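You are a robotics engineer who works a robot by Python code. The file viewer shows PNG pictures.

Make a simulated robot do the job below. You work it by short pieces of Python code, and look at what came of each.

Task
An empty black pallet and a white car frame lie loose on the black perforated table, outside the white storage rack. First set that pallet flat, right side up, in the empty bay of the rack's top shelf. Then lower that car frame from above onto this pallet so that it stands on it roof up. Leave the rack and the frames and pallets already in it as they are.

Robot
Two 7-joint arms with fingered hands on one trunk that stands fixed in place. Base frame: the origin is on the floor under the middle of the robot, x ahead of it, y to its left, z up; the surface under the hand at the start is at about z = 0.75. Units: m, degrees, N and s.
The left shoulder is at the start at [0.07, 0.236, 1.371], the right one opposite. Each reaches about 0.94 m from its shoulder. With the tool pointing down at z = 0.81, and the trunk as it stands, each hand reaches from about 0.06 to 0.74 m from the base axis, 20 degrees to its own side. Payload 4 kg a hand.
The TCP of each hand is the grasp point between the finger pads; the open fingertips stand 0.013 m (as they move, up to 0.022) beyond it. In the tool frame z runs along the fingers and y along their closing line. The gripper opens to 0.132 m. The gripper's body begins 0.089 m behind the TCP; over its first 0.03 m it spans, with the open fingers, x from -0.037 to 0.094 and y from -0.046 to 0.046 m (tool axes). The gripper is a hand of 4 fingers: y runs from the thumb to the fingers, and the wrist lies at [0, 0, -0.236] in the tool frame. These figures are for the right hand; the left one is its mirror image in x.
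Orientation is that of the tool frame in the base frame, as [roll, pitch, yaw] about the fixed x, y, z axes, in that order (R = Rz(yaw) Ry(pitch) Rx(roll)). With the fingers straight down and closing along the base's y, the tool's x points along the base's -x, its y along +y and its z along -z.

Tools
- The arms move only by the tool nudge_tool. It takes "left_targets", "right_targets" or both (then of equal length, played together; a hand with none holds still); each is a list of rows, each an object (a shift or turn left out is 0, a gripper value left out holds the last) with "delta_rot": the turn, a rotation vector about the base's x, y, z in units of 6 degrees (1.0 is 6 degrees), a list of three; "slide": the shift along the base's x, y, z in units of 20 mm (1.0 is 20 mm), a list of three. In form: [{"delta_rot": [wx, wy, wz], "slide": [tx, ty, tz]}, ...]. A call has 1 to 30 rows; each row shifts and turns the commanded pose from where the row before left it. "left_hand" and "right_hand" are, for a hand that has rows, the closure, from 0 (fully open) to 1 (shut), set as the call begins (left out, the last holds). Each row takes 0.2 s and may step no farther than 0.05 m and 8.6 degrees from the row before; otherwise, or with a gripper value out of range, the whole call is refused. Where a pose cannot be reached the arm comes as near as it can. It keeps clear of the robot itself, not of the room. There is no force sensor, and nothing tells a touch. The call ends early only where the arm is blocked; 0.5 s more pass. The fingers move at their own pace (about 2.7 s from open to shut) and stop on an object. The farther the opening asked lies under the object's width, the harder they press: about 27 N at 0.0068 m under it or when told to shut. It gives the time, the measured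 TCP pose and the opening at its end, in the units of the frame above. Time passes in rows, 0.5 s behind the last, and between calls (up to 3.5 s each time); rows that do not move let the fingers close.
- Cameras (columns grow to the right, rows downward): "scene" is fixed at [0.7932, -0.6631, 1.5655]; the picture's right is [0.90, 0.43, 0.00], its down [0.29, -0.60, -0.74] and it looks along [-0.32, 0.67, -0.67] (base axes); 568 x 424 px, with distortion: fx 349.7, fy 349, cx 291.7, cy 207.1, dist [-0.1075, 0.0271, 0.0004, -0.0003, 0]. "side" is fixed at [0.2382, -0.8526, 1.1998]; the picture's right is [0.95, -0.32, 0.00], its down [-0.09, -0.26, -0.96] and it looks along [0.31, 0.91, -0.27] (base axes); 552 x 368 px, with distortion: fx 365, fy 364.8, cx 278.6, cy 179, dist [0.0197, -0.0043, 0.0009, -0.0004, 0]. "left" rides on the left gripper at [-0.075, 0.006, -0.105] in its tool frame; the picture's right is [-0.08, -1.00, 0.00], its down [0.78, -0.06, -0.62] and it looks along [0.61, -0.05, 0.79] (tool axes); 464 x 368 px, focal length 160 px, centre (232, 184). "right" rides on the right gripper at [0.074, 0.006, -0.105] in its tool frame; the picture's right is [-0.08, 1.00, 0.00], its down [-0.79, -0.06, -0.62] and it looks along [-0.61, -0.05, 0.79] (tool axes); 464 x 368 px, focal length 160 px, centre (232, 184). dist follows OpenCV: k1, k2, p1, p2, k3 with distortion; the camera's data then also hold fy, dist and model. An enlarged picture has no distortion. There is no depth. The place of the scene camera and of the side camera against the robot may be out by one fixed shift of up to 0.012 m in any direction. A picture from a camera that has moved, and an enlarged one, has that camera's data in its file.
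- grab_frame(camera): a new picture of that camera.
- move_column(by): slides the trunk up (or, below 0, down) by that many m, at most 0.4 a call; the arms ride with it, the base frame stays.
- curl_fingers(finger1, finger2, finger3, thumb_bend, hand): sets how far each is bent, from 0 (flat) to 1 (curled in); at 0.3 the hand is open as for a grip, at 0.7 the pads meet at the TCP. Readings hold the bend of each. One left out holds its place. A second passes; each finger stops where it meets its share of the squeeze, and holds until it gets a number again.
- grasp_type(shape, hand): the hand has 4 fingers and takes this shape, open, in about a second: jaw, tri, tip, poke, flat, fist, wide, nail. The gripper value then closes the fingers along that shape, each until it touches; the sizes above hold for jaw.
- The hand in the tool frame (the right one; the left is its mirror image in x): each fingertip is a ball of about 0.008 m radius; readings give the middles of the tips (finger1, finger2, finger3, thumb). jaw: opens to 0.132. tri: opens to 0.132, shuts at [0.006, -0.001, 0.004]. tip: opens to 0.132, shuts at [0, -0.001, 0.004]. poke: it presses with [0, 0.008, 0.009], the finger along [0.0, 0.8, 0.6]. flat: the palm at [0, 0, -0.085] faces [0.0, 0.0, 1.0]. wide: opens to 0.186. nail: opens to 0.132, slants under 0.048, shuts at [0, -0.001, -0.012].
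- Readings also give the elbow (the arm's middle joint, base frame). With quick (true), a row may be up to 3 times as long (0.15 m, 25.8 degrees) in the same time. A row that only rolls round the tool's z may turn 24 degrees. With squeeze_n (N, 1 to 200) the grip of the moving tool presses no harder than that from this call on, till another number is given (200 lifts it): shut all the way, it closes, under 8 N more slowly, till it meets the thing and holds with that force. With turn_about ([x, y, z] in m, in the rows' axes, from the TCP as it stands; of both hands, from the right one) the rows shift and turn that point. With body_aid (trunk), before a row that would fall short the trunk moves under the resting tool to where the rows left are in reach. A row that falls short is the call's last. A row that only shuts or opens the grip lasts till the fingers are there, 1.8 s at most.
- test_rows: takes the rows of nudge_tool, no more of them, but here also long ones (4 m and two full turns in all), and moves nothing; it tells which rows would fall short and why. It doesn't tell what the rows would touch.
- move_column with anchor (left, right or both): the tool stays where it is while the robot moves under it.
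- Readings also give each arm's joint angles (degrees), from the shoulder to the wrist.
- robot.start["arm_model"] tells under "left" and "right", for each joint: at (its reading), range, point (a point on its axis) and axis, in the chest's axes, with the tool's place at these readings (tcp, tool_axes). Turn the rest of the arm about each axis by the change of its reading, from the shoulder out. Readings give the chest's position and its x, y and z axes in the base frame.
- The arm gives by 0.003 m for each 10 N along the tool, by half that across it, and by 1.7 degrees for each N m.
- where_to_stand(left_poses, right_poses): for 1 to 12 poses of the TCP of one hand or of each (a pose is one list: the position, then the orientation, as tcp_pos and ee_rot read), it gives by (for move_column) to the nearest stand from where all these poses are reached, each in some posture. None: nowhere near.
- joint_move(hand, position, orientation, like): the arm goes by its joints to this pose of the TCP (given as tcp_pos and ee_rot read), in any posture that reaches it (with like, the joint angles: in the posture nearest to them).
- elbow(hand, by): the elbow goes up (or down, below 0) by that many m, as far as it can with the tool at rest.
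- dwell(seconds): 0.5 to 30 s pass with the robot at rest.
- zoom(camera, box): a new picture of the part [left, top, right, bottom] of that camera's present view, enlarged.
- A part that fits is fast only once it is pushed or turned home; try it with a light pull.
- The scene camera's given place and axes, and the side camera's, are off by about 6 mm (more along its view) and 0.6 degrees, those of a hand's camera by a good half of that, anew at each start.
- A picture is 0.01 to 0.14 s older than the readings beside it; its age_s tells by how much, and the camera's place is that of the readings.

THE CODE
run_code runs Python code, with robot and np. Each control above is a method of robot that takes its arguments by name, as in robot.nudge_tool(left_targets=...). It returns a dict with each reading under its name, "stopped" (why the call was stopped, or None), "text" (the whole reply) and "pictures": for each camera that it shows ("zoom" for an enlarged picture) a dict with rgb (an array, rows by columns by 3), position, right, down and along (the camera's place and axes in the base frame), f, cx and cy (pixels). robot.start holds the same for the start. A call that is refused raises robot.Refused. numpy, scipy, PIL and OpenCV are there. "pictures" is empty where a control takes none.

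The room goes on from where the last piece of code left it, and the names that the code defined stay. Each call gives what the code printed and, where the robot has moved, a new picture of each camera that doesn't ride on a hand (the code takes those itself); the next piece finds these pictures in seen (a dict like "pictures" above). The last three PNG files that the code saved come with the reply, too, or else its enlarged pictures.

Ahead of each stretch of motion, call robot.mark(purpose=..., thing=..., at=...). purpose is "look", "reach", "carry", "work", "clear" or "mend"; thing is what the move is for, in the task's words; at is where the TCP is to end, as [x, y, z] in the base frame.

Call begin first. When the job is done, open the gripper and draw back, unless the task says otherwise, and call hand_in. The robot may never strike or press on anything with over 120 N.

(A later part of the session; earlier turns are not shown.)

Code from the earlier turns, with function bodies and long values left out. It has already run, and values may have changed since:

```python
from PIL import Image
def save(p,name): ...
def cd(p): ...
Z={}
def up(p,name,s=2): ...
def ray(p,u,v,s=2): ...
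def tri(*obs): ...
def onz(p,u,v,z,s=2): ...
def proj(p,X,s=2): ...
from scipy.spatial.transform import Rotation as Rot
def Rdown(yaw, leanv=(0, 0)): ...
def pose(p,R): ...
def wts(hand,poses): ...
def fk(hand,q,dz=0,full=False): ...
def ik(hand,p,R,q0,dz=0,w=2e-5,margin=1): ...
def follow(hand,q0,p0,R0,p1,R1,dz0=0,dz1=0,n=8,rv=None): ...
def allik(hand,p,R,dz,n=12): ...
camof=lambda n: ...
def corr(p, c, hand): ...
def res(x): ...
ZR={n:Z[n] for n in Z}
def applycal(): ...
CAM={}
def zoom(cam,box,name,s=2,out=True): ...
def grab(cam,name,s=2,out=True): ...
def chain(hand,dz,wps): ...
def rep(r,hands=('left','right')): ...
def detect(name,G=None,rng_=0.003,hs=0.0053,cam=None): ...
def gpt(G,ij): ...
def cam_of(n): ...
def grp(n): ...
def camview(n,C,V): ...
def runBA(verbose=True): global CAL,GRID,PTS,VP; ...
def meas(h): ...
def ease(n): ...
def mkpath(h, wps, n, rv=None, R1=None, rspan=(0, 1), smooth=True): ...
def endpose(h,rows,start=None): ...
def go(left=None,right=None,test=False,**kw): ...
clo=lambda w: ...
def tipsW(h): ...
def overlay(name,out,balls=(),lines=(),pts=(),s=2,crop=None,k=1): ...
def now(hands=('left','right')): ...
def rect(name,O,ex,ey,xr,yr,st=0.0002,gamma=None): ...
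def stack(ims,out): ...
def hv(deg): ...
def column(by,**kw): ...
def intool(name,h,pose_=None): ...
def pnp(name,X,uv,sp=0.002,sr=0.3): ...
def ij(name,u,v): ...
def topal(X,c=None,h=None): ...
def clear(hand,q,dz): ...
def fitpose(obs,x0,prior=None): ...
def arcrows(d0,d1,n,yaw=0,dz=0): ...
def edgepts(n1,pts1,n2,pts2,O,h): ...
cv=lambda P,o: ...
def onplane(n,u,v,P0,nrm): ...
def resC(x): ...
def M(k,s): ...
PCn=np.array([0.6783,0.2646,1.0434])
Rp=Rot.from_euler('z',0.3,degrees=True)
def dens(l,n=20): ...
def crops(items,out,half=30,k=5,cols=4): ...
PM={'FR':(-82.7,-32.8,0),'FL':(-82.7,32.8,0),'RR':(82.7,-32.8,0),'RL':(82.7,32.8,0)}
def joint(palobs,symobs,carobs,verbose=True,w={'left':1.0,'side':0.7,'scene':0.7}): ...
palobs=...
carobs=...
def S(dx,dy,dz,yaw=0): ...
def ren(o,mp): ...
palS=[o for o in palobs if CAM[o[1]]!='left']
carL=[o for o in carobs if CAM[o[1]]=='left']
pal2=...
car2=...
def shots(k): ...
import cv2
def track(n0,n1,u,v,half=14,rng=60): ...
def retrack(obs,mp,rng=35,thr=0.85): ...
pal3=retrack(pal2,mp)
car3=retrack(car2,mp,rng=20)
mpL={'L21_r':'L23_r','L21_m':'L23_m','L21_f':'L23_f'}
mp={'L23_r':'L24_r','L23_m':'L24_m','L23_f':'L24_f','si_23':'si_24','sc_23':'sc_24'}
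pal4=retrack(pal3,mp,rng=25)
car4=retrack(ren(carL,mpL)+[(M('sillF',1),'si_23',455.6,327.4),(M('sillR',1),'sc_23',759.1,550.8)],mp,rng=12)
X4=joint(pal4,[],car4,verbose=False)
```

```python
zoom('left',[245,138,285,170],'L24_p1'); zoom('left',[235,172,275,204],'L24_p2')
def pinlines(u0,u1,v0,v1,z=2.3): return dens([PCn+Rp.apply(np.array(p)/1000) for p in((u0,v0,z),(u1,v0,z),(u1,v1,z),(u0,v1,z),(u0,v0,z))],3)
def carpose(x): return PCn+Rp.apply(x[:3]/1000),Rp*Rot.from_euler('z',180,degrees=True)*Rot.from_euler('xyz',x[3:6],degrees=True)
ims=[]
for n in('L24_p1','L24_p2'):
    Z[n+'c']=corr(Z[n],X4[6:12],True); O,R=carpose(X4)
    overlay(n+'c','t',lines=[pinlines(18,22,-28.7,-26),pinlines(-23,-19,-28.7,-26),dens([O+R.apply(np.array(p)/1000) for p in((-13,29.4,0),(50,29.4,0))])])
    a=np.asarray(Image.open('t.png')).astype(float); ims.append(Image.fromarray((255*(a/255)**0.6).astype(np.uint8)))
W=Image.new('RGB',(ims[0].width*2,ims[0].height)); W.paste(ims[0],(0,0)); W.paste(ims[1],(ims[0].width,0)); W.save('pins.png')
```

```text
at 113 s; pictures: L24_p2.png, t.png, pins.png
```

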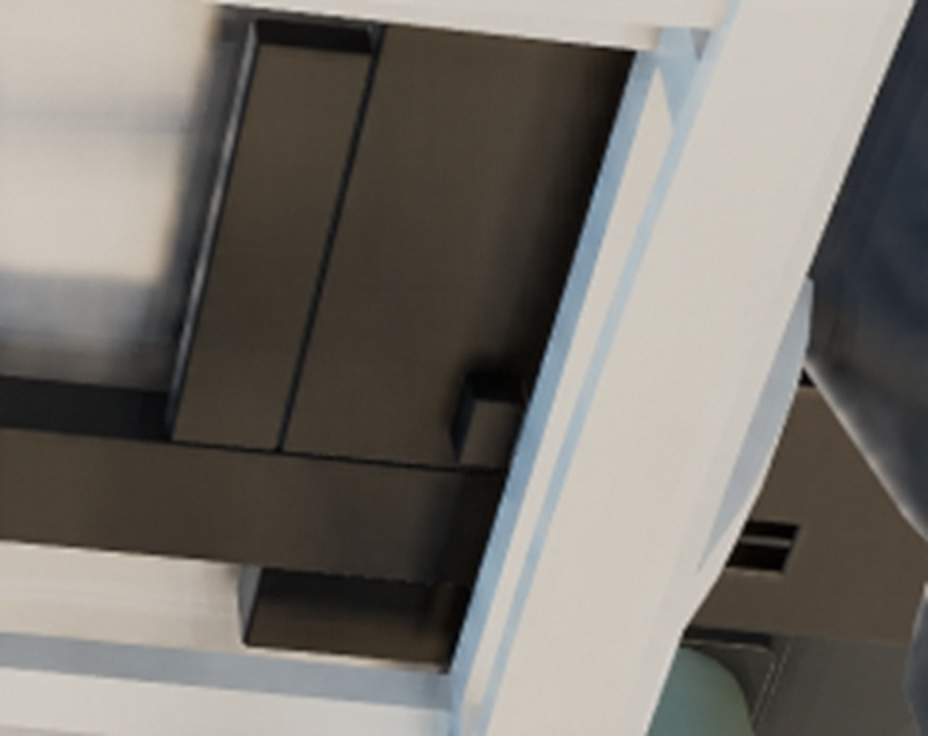

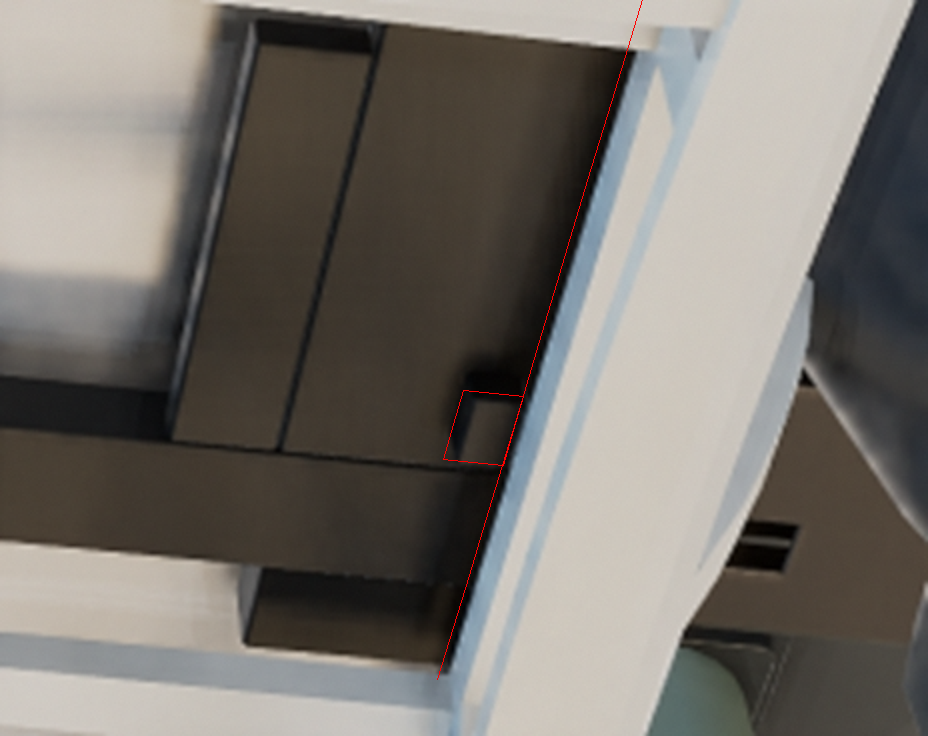

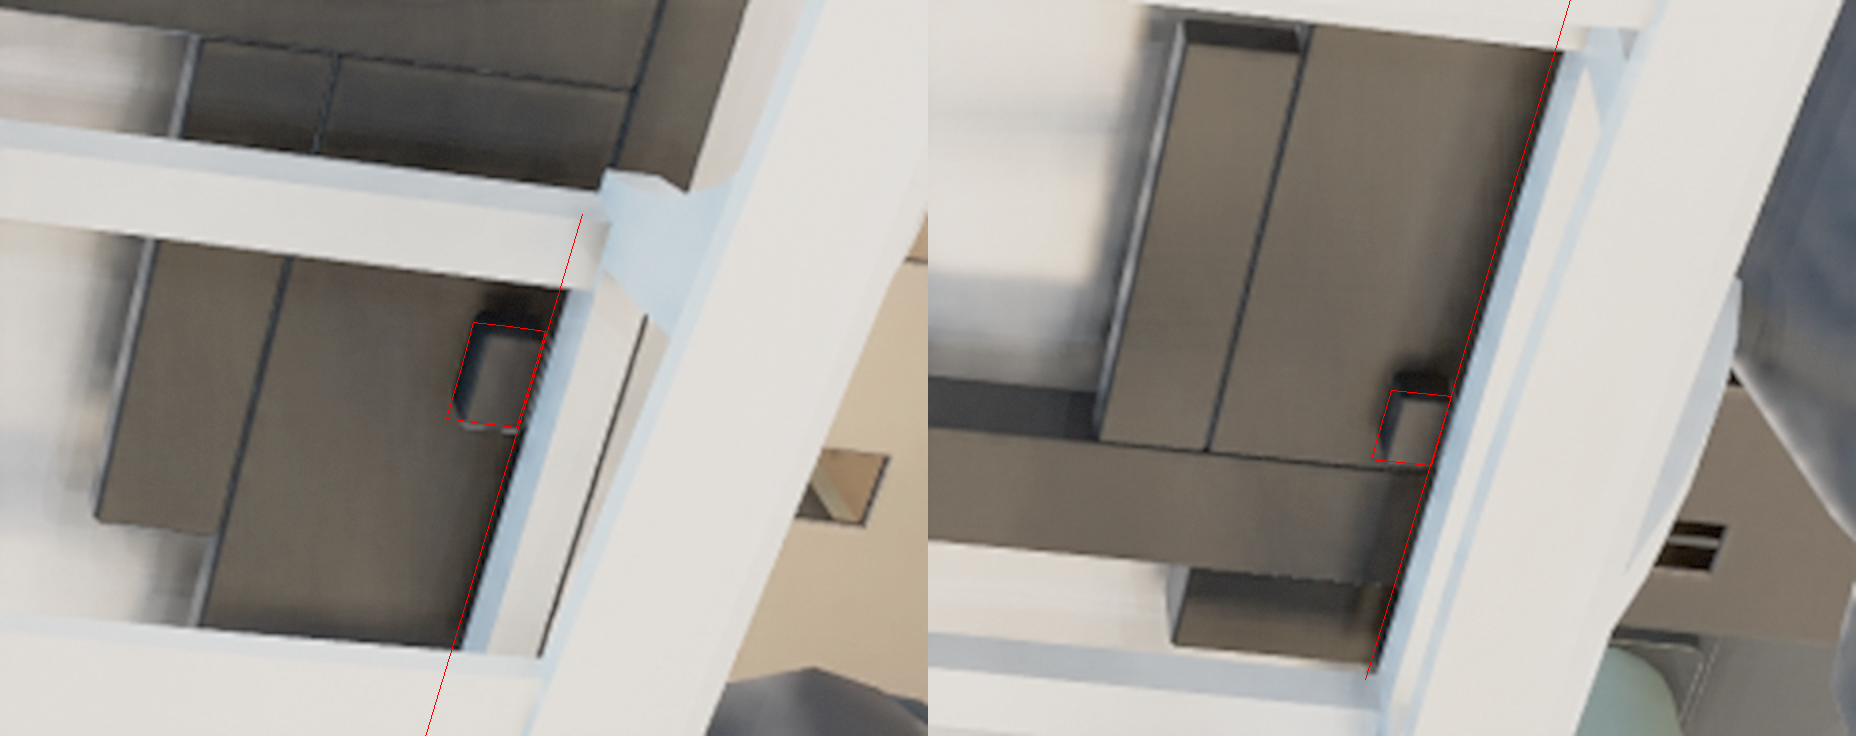

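```python
go(left=[S(0.2,-0.5,-0.3),S(0,0,-1.2),S(0,0,-1.1)])
shots(25)
mp={'L24_r':'L25_r','L24_m':'L25_m','L24_f':'L25_f','si_24':'si_25','sc_24':'sc_25'}
pal5=retrack(pal4,mp,rng=25); car5=retrack(car4,mp,rng=14)
X5=joint(pal5,[],car5,verbose=False)
up(ZR['L25_m'],'L25_m.png',2); up(ZR['si_25'],'si_25.png',2); up(ZR['sc_25'],'sc_25.png',2)
```

```text
t 114.0 stopped None
left [0.6837, 0.2644, 1.0606] [180.0, -0.1, -177.1] w 0.0584 q [112.0, 18.0, -135.0, 57.8, -68.0, 37.3, -138.3] 
   tips [[-0.0234, 0.0374, 0.0059], [-0.0004, 0.039, 0.0054], [0.0224, 0.0352, 0.0052], [0.0002, -0.0384, 0.0041]] [0.52, 0.51, 0.53, 0.53]
chest [0.005, 0.001, 1.319]
  cmd [0.6837 0.262  1.0602] err mm [0.  2.5 0.4] deg [-0.    0.1   0.09]
si_24 [-83. -33.   0.] 0.0 0.2 0.99
si_24 [-83.  33.   0.] 0.0 0.0 0.99
si_24 [ 83. -33.   0.] 0.0 0.1 1.0
si_24 [83. 33.  0.] -0.1 0.1 1.0
sc_24 [-83. -33.   0.] 0.0 0.2 1.0
sc_24 [ 83. -33.   0.] -0.0 0.0 1.0
sc_24 [83. 33.  0.] 0.0 0.1 1.0
L24_r [83. 33.  0.] -6.1 11.8 1.0
L24_r [ 83. -33.   0.] 3.7 13.0 0.99
L24_m [31. 14.  0.] -4.1 21.8 0.99
L24_m [ 31. -14.   0.] -1.0 22.9 0.93
L24_m [11. 14.  0.] -4.0 21.9 1.0
L24_m [ 11. -14.   0.] -0.9 21.5 0.99
L24_m [-25.  14.   0.] -25.0 -3.5 0.43
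L24_f [-32.   2.   0.] -2.8 25.0 0.75
L24_f [-32.  -2.   0.] -2.8 25.0 0.77
L24_f [ 88. -29.  -0.] -5.5 10.2 0.95
L24_f [88. 29. -0.] -4.0 14.0 0.12
L24_r [-60. -27.  11.] 4.7 2.5 0.92
L24_r [-60.  27.  11.] 8.0 9.1 0.95
L24_r [-51. -25.  28.] -3.6 2.8 0.89
L24_r [-51.  25.  28.] 4.0 10.1 0.82
L24_r [-47. -25.  30.] -4.5 2.7 0.98
L24_r [-47.  25.  30.] 1.7 9.8 0.92
L24_r [-42. -24.  31.] -5.1 2.6 0.98
L24_r [-42.  24.  31.] 0.6 11.0 0.95
L24_m [-20. -18.  43.] -14.0 6.7 1.0
si_24 [53. 31.  0.] 1.0 1.0 0.99
sc_24 [-15.  31.   0.] 1.3 3.0 0.99
car origin u,v,h [14.59  0.42  1.37] roll,pitch,yaw [ 1.67 -0.08 -0.5 ] sd [0.07 0.09 0.15 0.26 0.18 0.08]
cam [array([-0.44,  0.01,  1.33, -0.01, -0.11, -0.2 ]), array([-0.14, -0.34,  0.78, -0.01, -0.02,  0.04]), array([ 0.3 , -0.3 ,  0.6 ,  0.  , -0.01, -0.03])]
at 114 s; pictures: scene, side, L25_m.png, si_25.png, sc_25.png
```

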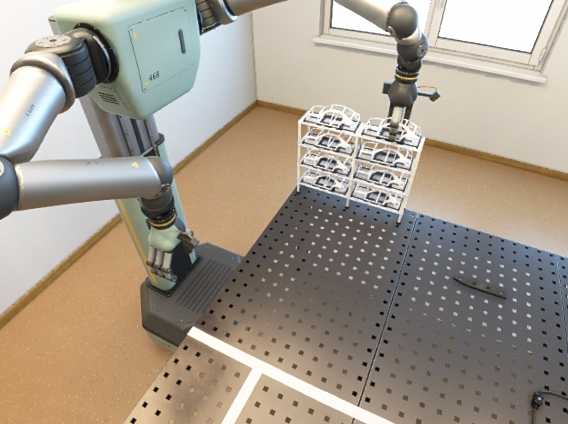

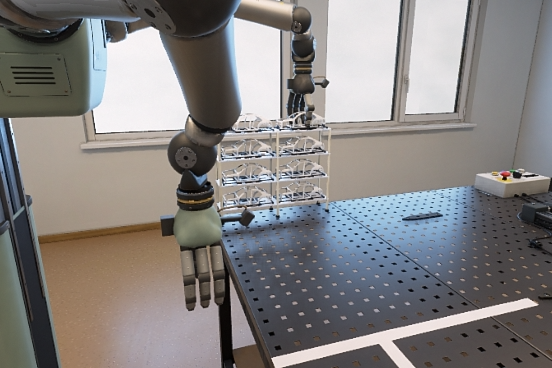

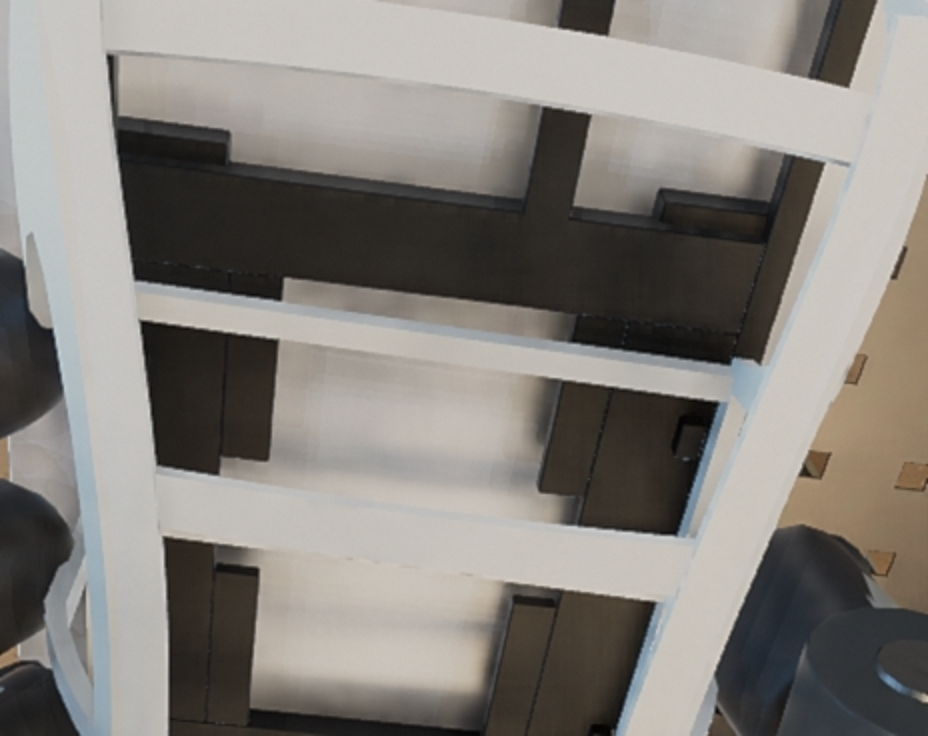

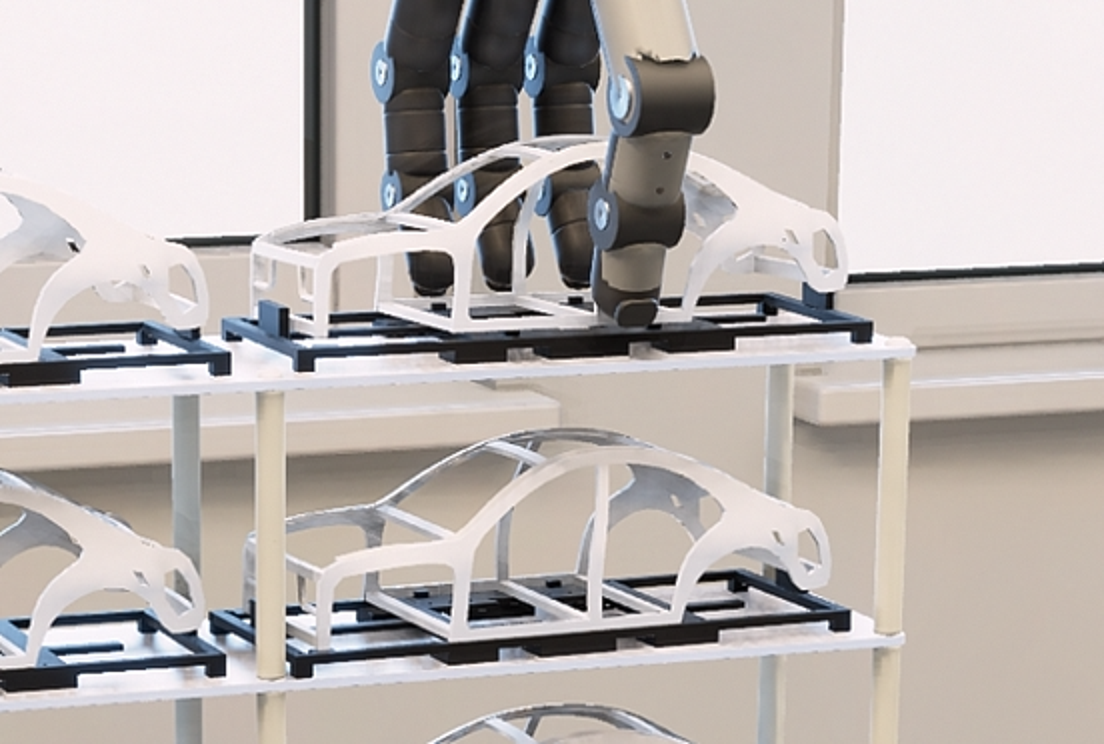

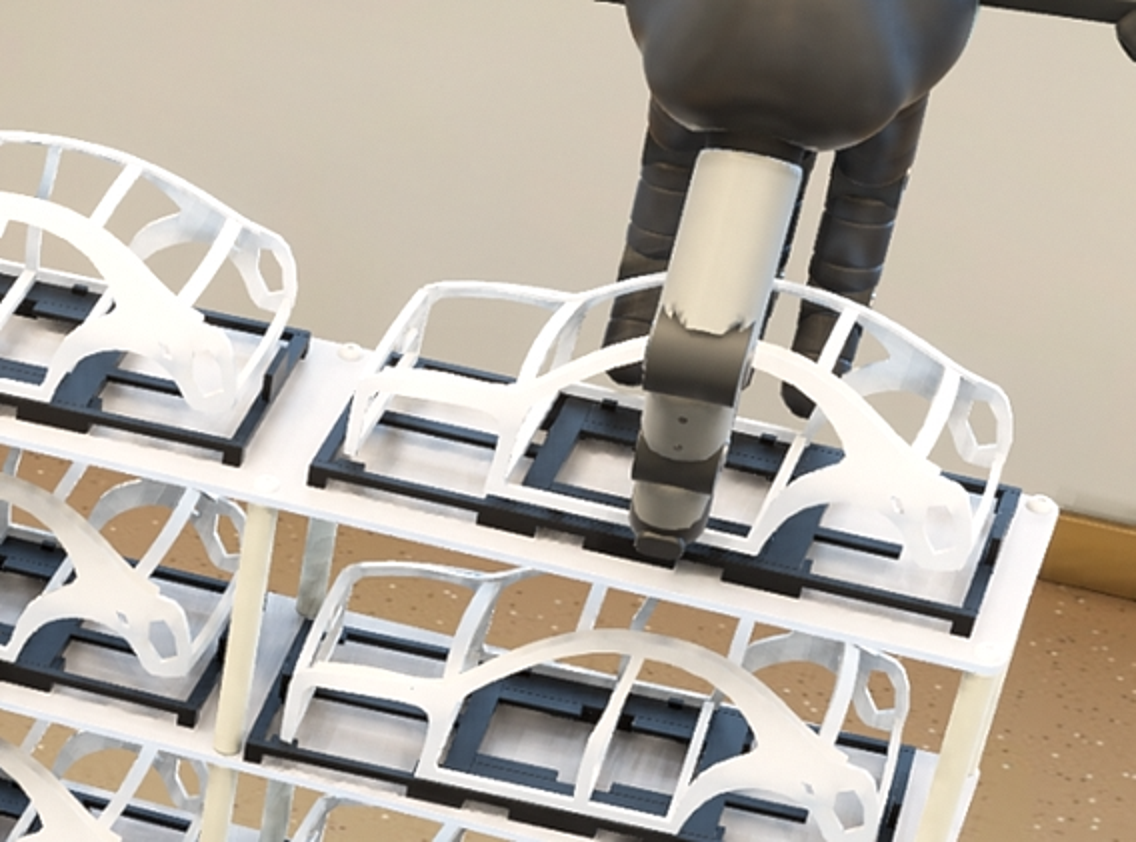

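```python
zoom('left',[245,138,285,170],'L25_p1',out=False); zoom('left',[235,172,275,204],'L25_p2',out=False)
ims=[Image.fromarray((255*(np.asarray(Image.fromarray(np.asarray(Z[n]['rgb']).astype(np.uint8)).resize((928,736),Image.BICUBIC))/255)**0.6).astype(np.uint8)) for n in('L25_p1','L25_p2')]
W=Image.new('RGB',(ims[0].width*2,ims[0].height)); W.paste(ims[0],(0,0)); W.paste(ims[1],(ims[0].width,0)); W.save('pins.png')
up(ZR['L25_f'],'L25_f.png',2); up(ZR['L25_r'],'L25_r.png',2)
```

```text
at 114 s; pictures: pins.png, L25_f.png, L25_r.png
```

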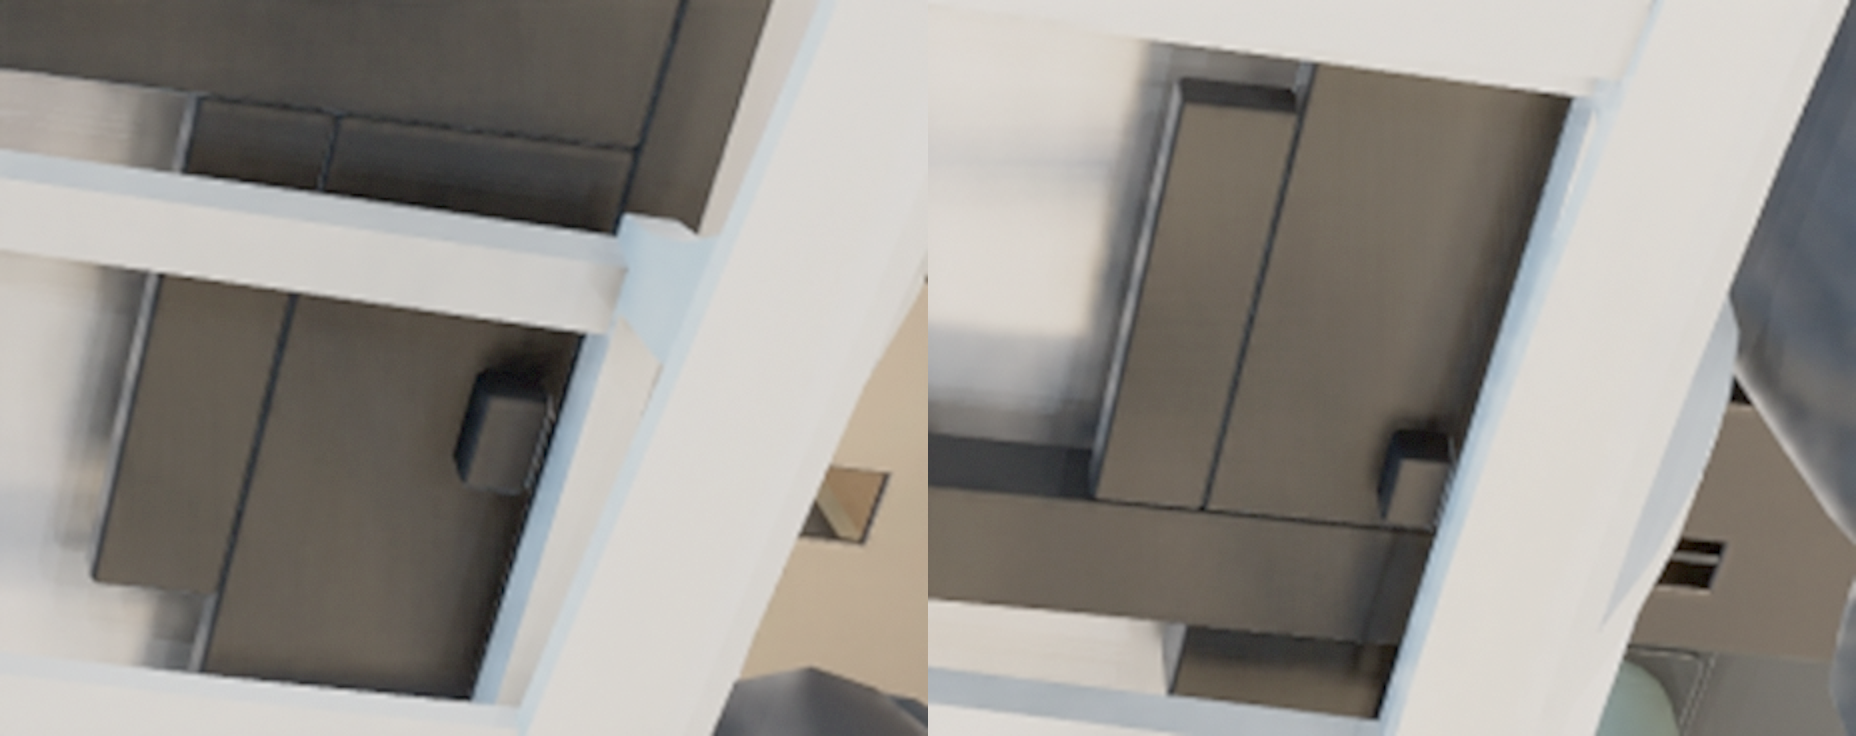

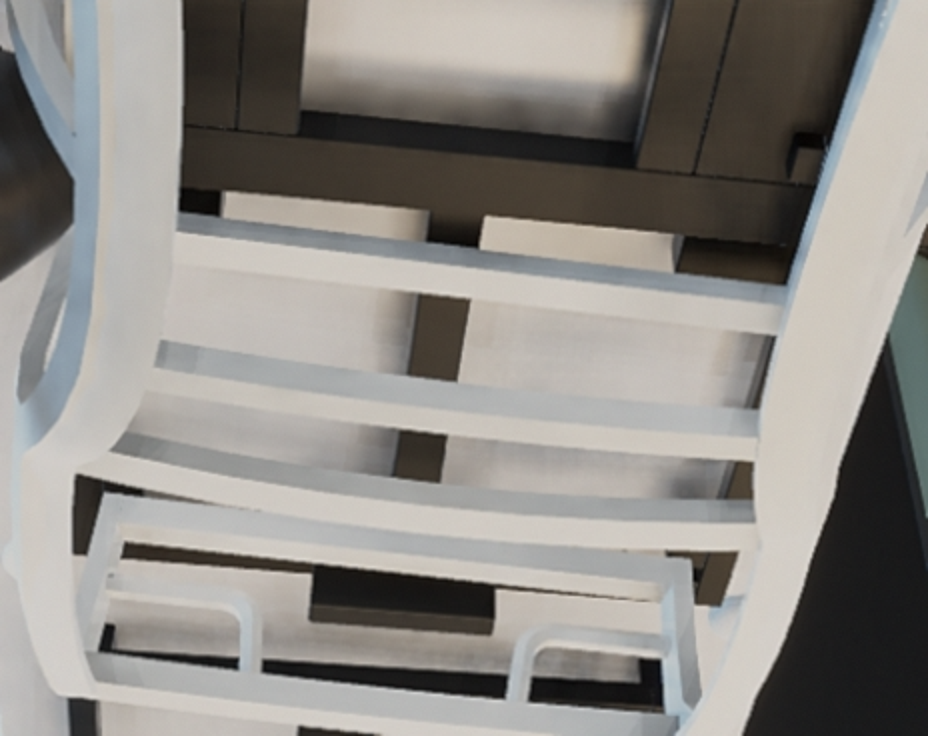

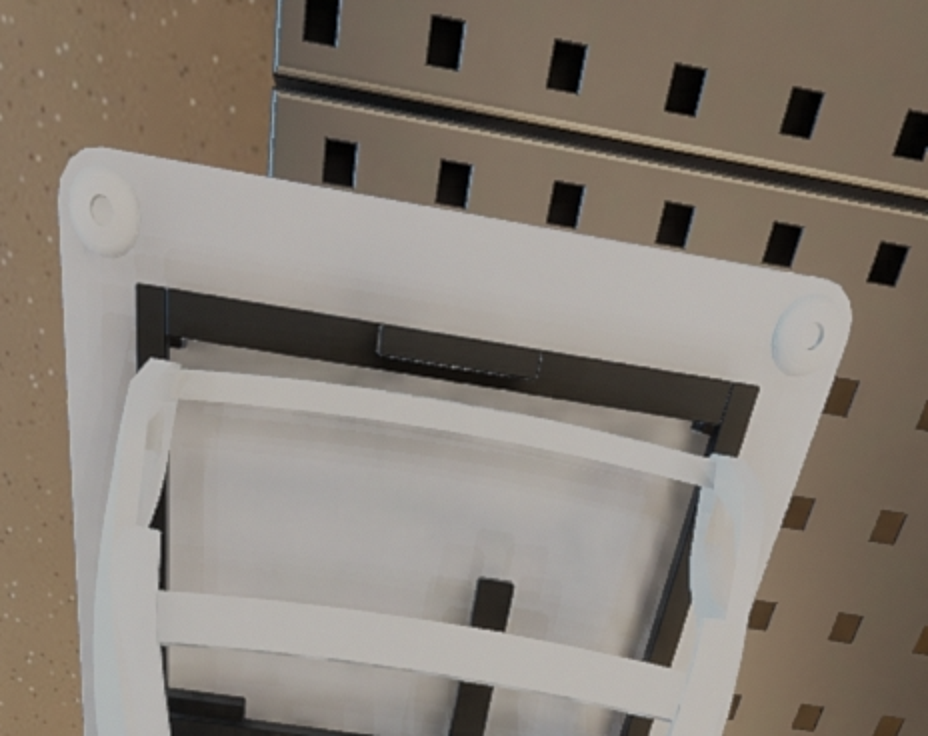

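```python
robot.mark(purpose='mend',thing='car frame',at=[0.6835,0.2606,1.0587])
r3={'slide':[0,-0.24/20,-1.1/20],'delta_rot':[0.8/6,0,0]}
go(left=[S(0,-0.1,0.7),S(-0.2,-0.8,0,0.5),r3,r3])
shots(26)
zoom('left',[245,138,285,170],'L26_p1',out=False); zoom('left',[235,172,275,204],'L26_p2',out=False)
def pinsheet(k):
    ims=[Image.fromarray((255*(np.asarray(Image.fromarray(np.asarray(Z[n]['rgb']).astype(np.uint8)).resize((928,736),Image.BICUBIC))/255)**0.6).astype(np.uint8)) for n in(f'L{k}_p1',f'L{k}_p2')]
    W=Image.new('RGB',(ims[0].width*2,ims[0].height)); W.paste(ims[0],(0,0)); W.paste(ims[1],(ims[0].width,0)); W.save('pins.png')
pinsheet(26); up(ZR['si_26'],'si_26.png',2); up(ZR['sc_26'],'sc_26.png',2)
```

```text
t 115.3 stopped None
left [0.6815, 0.2622, 1.0598] [178.7, 0.0, -176.6] w 0.0582 q [112.0, 17.3, -135.1, 58.1, -68.5, 36.5, -137.3] 
   tips [[-0.0234, 0.0374, 0.0059], [-0.0004, 0.039, 0.0054], [0.0224, 0.0352, 0.0052], [0.0002, -0.0384, 0.0041]] [0.52, 0.51, 0.53, 0.53]
chest [0.005, 0.001, 1.319]
  cmd [0.6835 0.2606 1.0587] err mm [-2.   1.6  1.1] deg [-0.3   0.07  0.09]
at 115 s; pictures: scene, side, pins.png, si_26.png, sc_26.png
```

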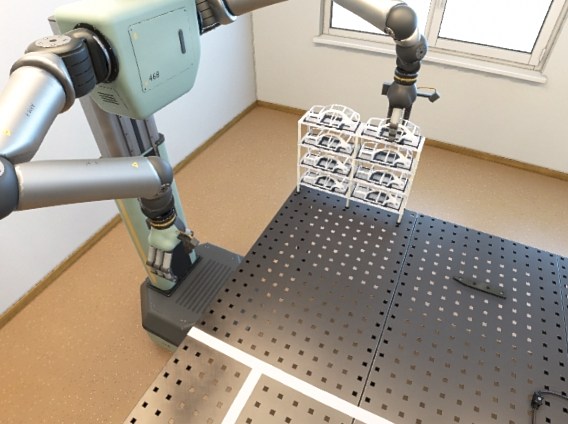

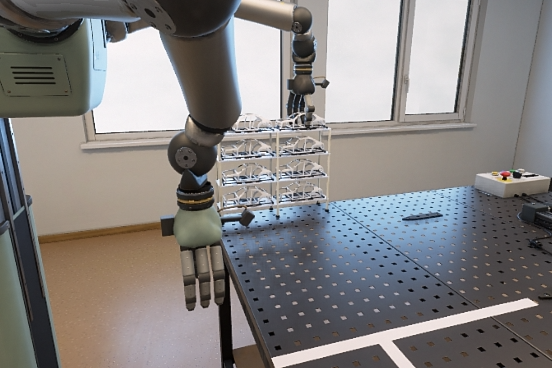

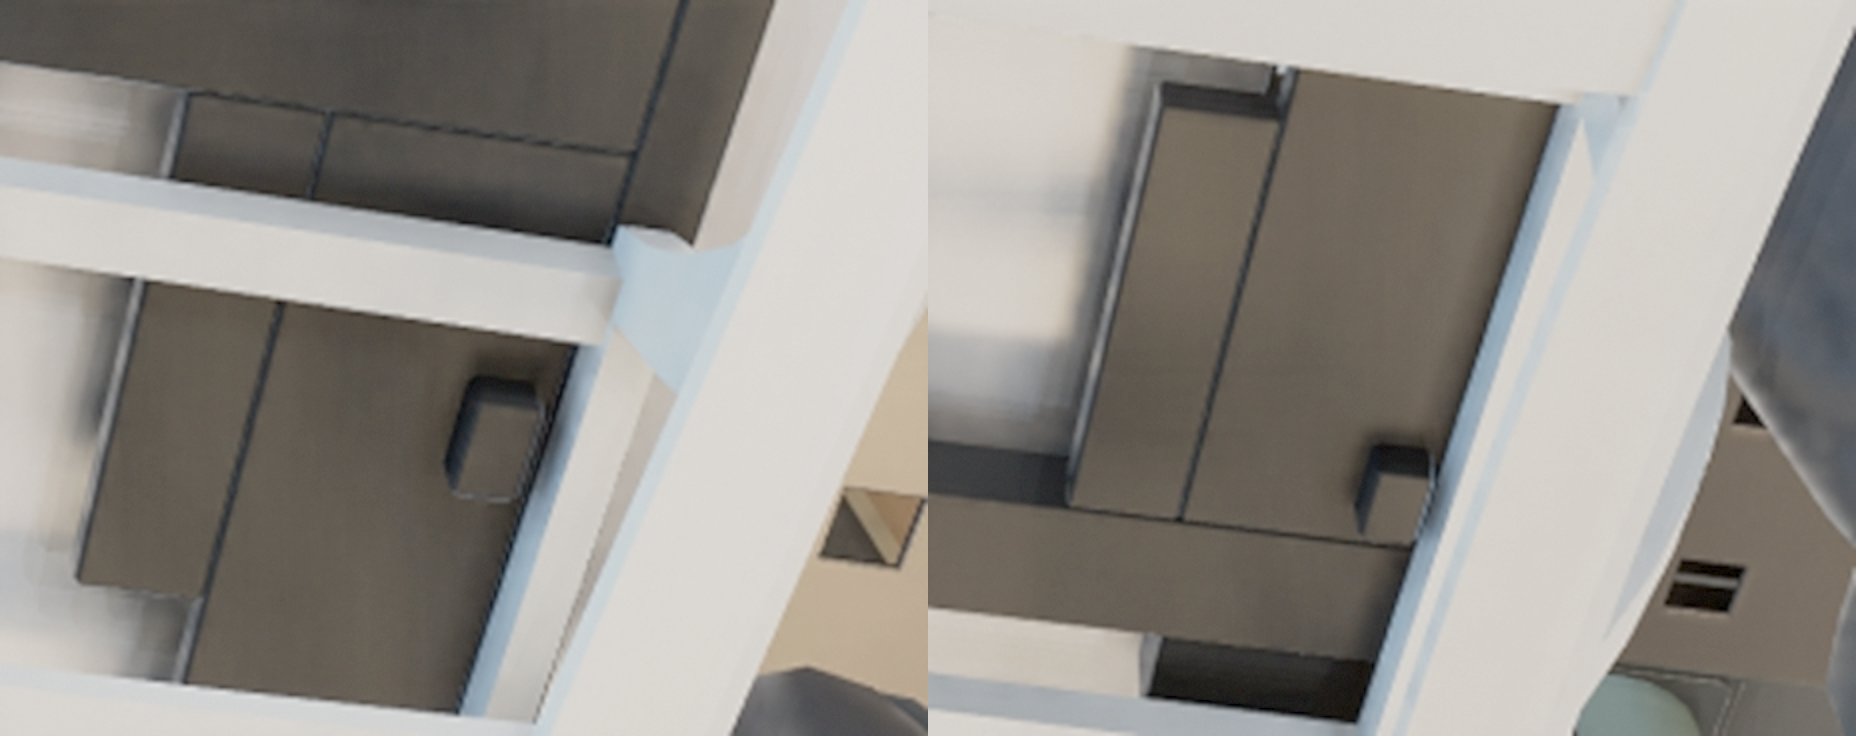

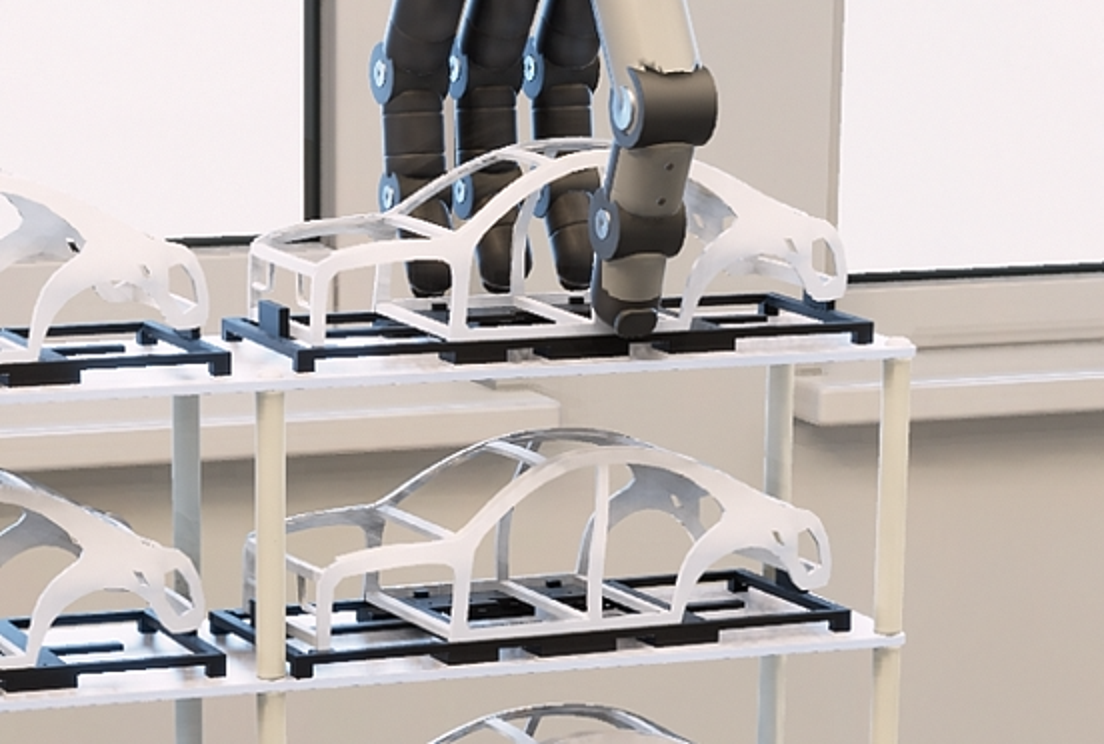

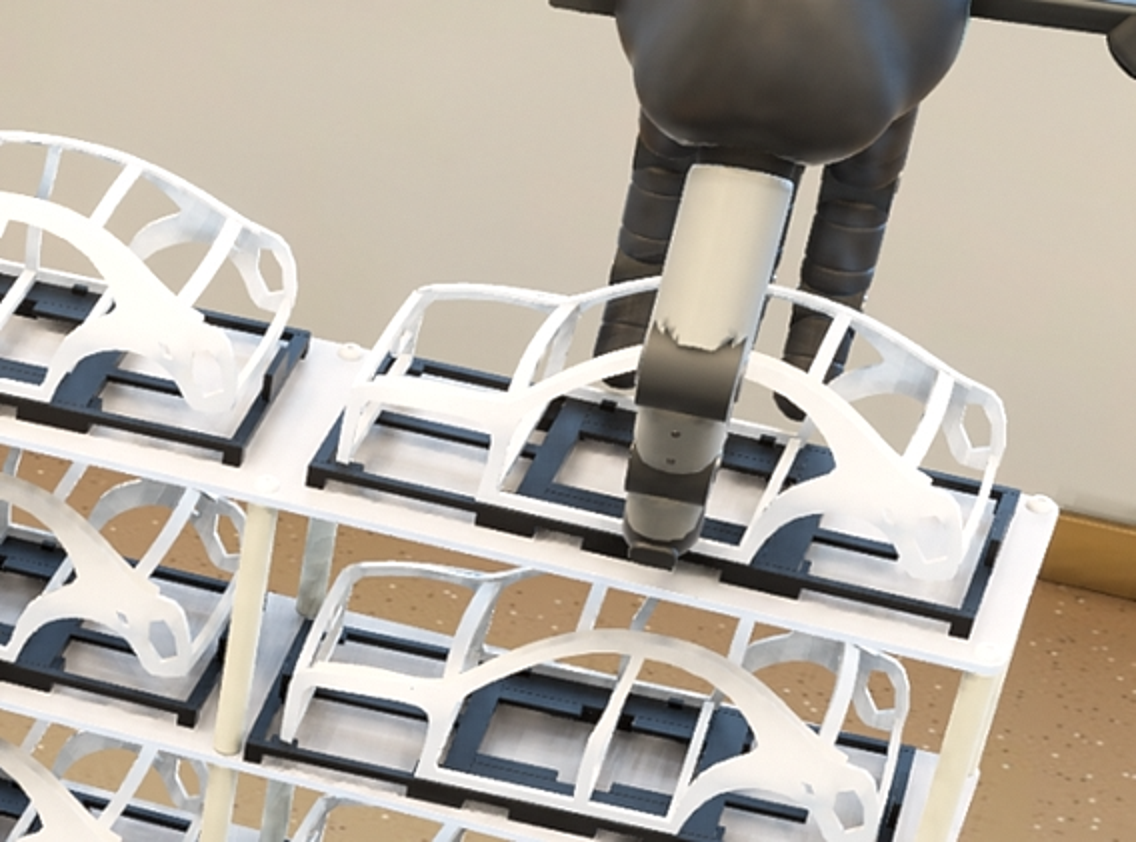

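```python
mp={'L25_r':'L26_r','L25_m':'L26_m','L25_f':'L26_f','si_25':'si_26','sc_25':'sc_26'}
pal6=retrack(pal5,mp,rng=25)
mp2={'L24_r':'L26_r','L24_m':'L26_m','L24_f':'L26_f'}
car6=retrack(ren(carL,{'L21_r':'L24_r','L21_m':'L24_m','L21_f':'L24_f'}),mp2,rng=30,thr=0.88)
X6=joint(pal6,[],car6,verbose=True)
up(ZR['L26_f'],'L26_f.png',2); up(ZR['L26_r'],'L26_r.png',2)
zoom('side',[272,115,333,156],'si_26z')
```

```text
si_25 [-83. -33.   0.] -0.8 0.2 0.91
si_25 [-83.  33.   0.] 0.1 0.0 1.0
si_25 [ 83. -33.   0.] 0.5 0.4 0.99
si_25 [83. 33.  0.] 0.9 0.2 1.0
sc_25 [-83. -33.   0.] -1.1 0.1 1.0
sc_25 [ 83. -33.   0.] -1.0 0.4 1.0
sc_25 [83. 33.  0.] -0.7 1.0 0.98
L25_r [83. 33.  0.] -2.8 -18.2 1.0
L25_r [ 83. -33.   0.] 8.2 -6.5 0.99
L25_m [31. 14.  0.] -7.1 -8.3 0.99
L25_m [ 31. -14.   0.] -7.2 13.8 0.75
L25_m [11. 14.  0.] -9.0 -6.3 0.96
L25_m [ 11. -14.   0.] -5.2 1.5 0.91
L24_f [ 88. -29.  -0.] -20.8 11.8 0.93
L24_f [88. 29. -0.] -16.9 27.6 0.92
L24_r [-60. -27.  11.] -16.9 17.8 0.87
L24_r [-60.  27.  11.] 12.3 15.1 0.91
L24_r [-51. -25.  28.] 27.8 -27.7 0.71
L24_r [-51.  25.  28.] 6.1 11.8 0.71
L24_r [-47. -25.  30.] 0.4 2.7 0.86
L24_r [-47.  25.  30.] 7.2 15.7 0.93
L24_r [-42. -24.  31.] -0.5 -1.2 0.86
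L24_r [-42.  24.  31.] -27.3 11.0 0.44
L24_m [-20. -18.  43.] -8.2 9.8 1.0
L24_m [-20.  18.  43.] -1.8 24.3 0.88
('pal', 'si_26', (-82.7, -32.8, 0)) [ 2.5 -0.3]
('pal', 'si_26', (-82.7, 32.8, 0)) [-0.5 -0.2]
('pal', 'si_26', (82.7, -32.8, 0)) [-1.   0.2]
('pal', 'si_26', (82.7, 32.8, 0)) [-0.2  0.3]
('pal', 'sc_26', (-82.7, -32.8, 0)) [0.5 0.4]
('pal', 'sc_26', (82.7, -32.8, 0)) [0.3 0.1]
('pal', 'sc_26', (82.7, 32.8, 0)) [-0.8 -0.5]
('pal', 'L26_r', (82.7, 32.8, 0)) [0.4 0.3]
('pal', 'L26_r', (82.7, -32.8, 0)) [ 0.  -0.5]
('pal', 'L26_m', (30.7, 14.2, 0)) [0.5 0.1]
('pal', 'L26_m', (10.9, 14.4, 0)) [-1.2  0.7]
('pal', 'L26_m', (10.9, -14.4, 0)) [ 0.1 -0.8]
('car', 'L26_f', array([ 88., -29.,  -0.])) [0.  0.3]
('car', 'L26_f', array([88., 29., -0.])) [ 0.1 -0.2]
('car', 'L26_r', array([-60.,  27.,  11.])) [-0.8 -0.9]
('car', 'L26_r', array([-47.,  25.,  30.])) [0.6 0.6]
('car', 'L26_m', array([-20., -18.,  43.])) [ 0.5 -0.9]
('car', 'L26_m', array([-20.,  18.,  43.])) [-0.5  1.1]
car origin u,v,h [13.53 -0.17  0.28] roll,pitch,yaw [-0.18 -0.11 -0.69] sd [0.09 0.08 0.19 0.27 0.2  0.08]
cam [array([-0.12, -1.98,  0.9 , -0.02,  0.02, -0.28]), array([ 0.41, -0.39,  1.41, -0.  , -0.04,  0.02]), array([ 0.35, -0.31,  0.78,  0.01, -0.01, -0.04])]
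at 115 s; pictures: L26_f.png, L26_r.png, si_26z.png
```

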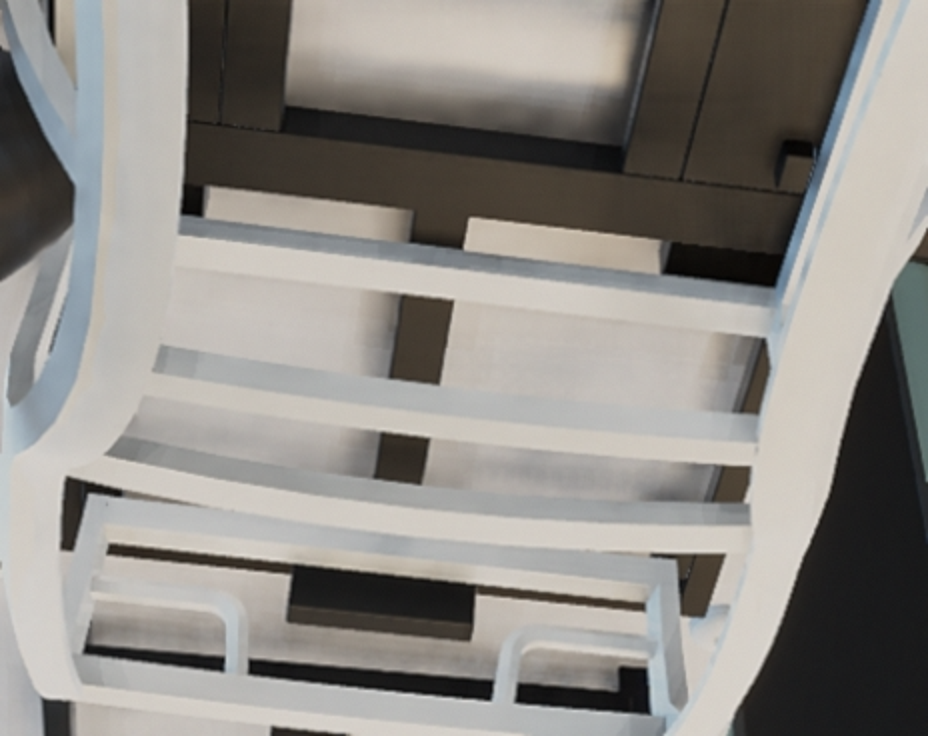

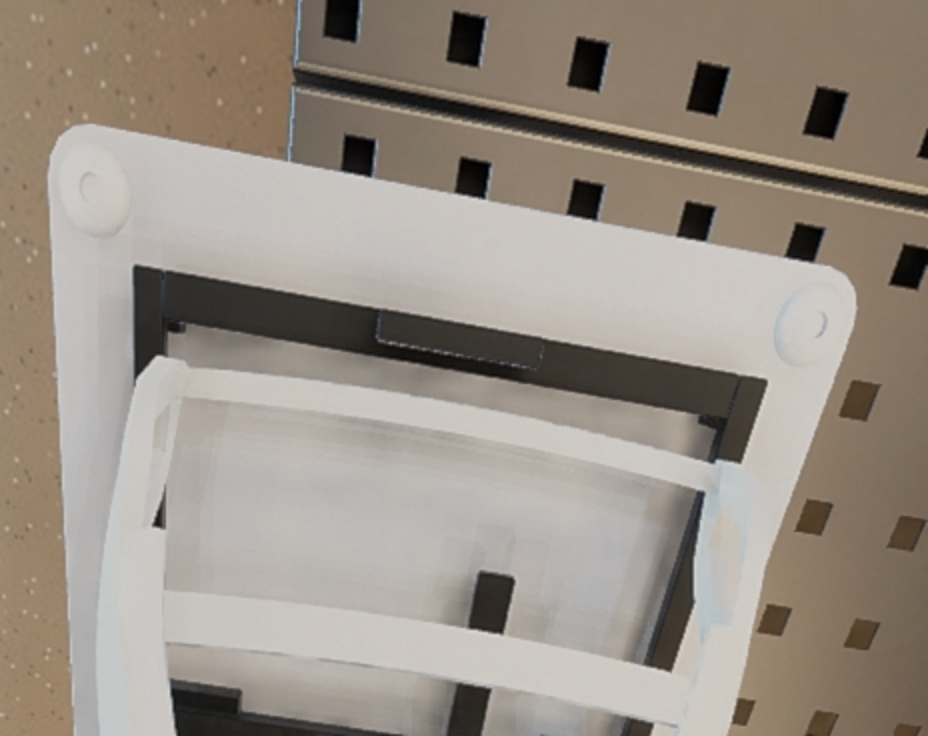

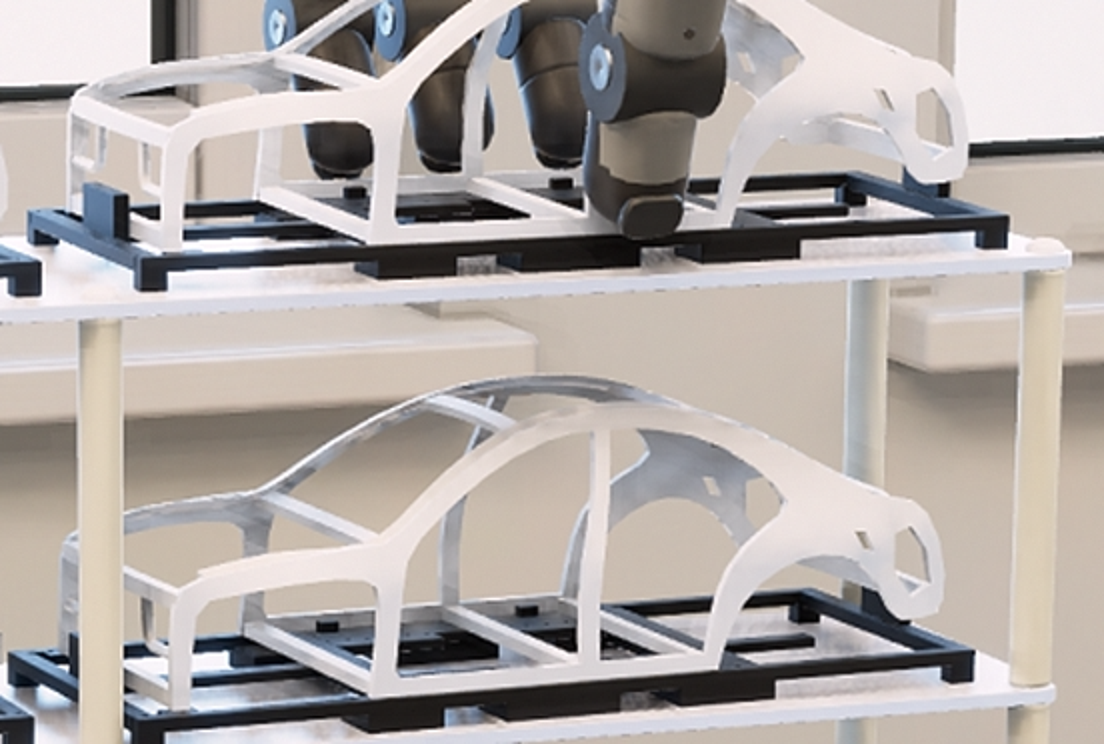

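```python
robot.mark(purpose='clear',thing='car frame',at=[0.56,0.14,1.18])
r=go(left=[S(0,0,0)],left_hand=clo(0.09))
assert r['left_width']>0.083
rows=mkpath('left',[[0.6835,0.2606,1.15],[0.56,0.14,1.18]],14)
go(left=rows,test=True)
go(left=rows)
zoom('side',[255,100,347,162],'si_27'); zoom('scene',[335,95,430,166],'sc_27'); zoom('scene',[285,90,435,230],'sc_27w')
```

```text
t 117.0 stopped None
left [0.6816, 0.2623, 1.0593] [178.7, 0.0, -176.6] w 0.0894 q [111.9, 17.3, -135.1, 58.1, -68.5, 36.5, -137.3] 
   tips [[-0.0235, 0.0524, 0.0059], [-0.0004, 0.0525, 0.006], [0.0234, 0.0519, 0.006], [-0.0003, -0.0543, 0.0046]] [0.43, 0.43, 0.43, 0.44]
chest [0.0052, 0.001, 1.319]
  cmd [0.6835 0.2606 1.0587] err mm [-1.9  1.7  0.6] deg [-0.3   0.07  0.09]
left_targets 14 max step 0.0246 0.0
every row is in reach
left fingertips at the last pose, as now bent (base frame): [[0.578, 0.196, 1.176], [0.556, 0.195, 1.176], [0.533, 0.192, 1.176], [0.562, 0.088, 1.175]]
t 120.1 stopped None
left [0.5581, 0.1417, 1.1803] [178.3, 0.0, -176.6] w 0.0898 q [131.1, 20.0, -123.0, 92.1, -74.0, 36.8, -111.0] 
   tips [[-0.0235, 0.0524, 0.0059], [-0.0004, 0.0525, 0.006], [0.0234, 0.0519, 0.006], [-0.0003, -0.0543, 0.0046]] [0.43, 0.43, 0.43, 0.44]
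chest [0.0045, -0.0018, 1.3219]
  cmd [0.56 0.14 1.18] err mm [-1.9  1.7  0.3] deg [0.1  0.1  0.09]
at 120 s; pictures: scene, side, si_27.png, sc_27.png, sc_27w.png
```

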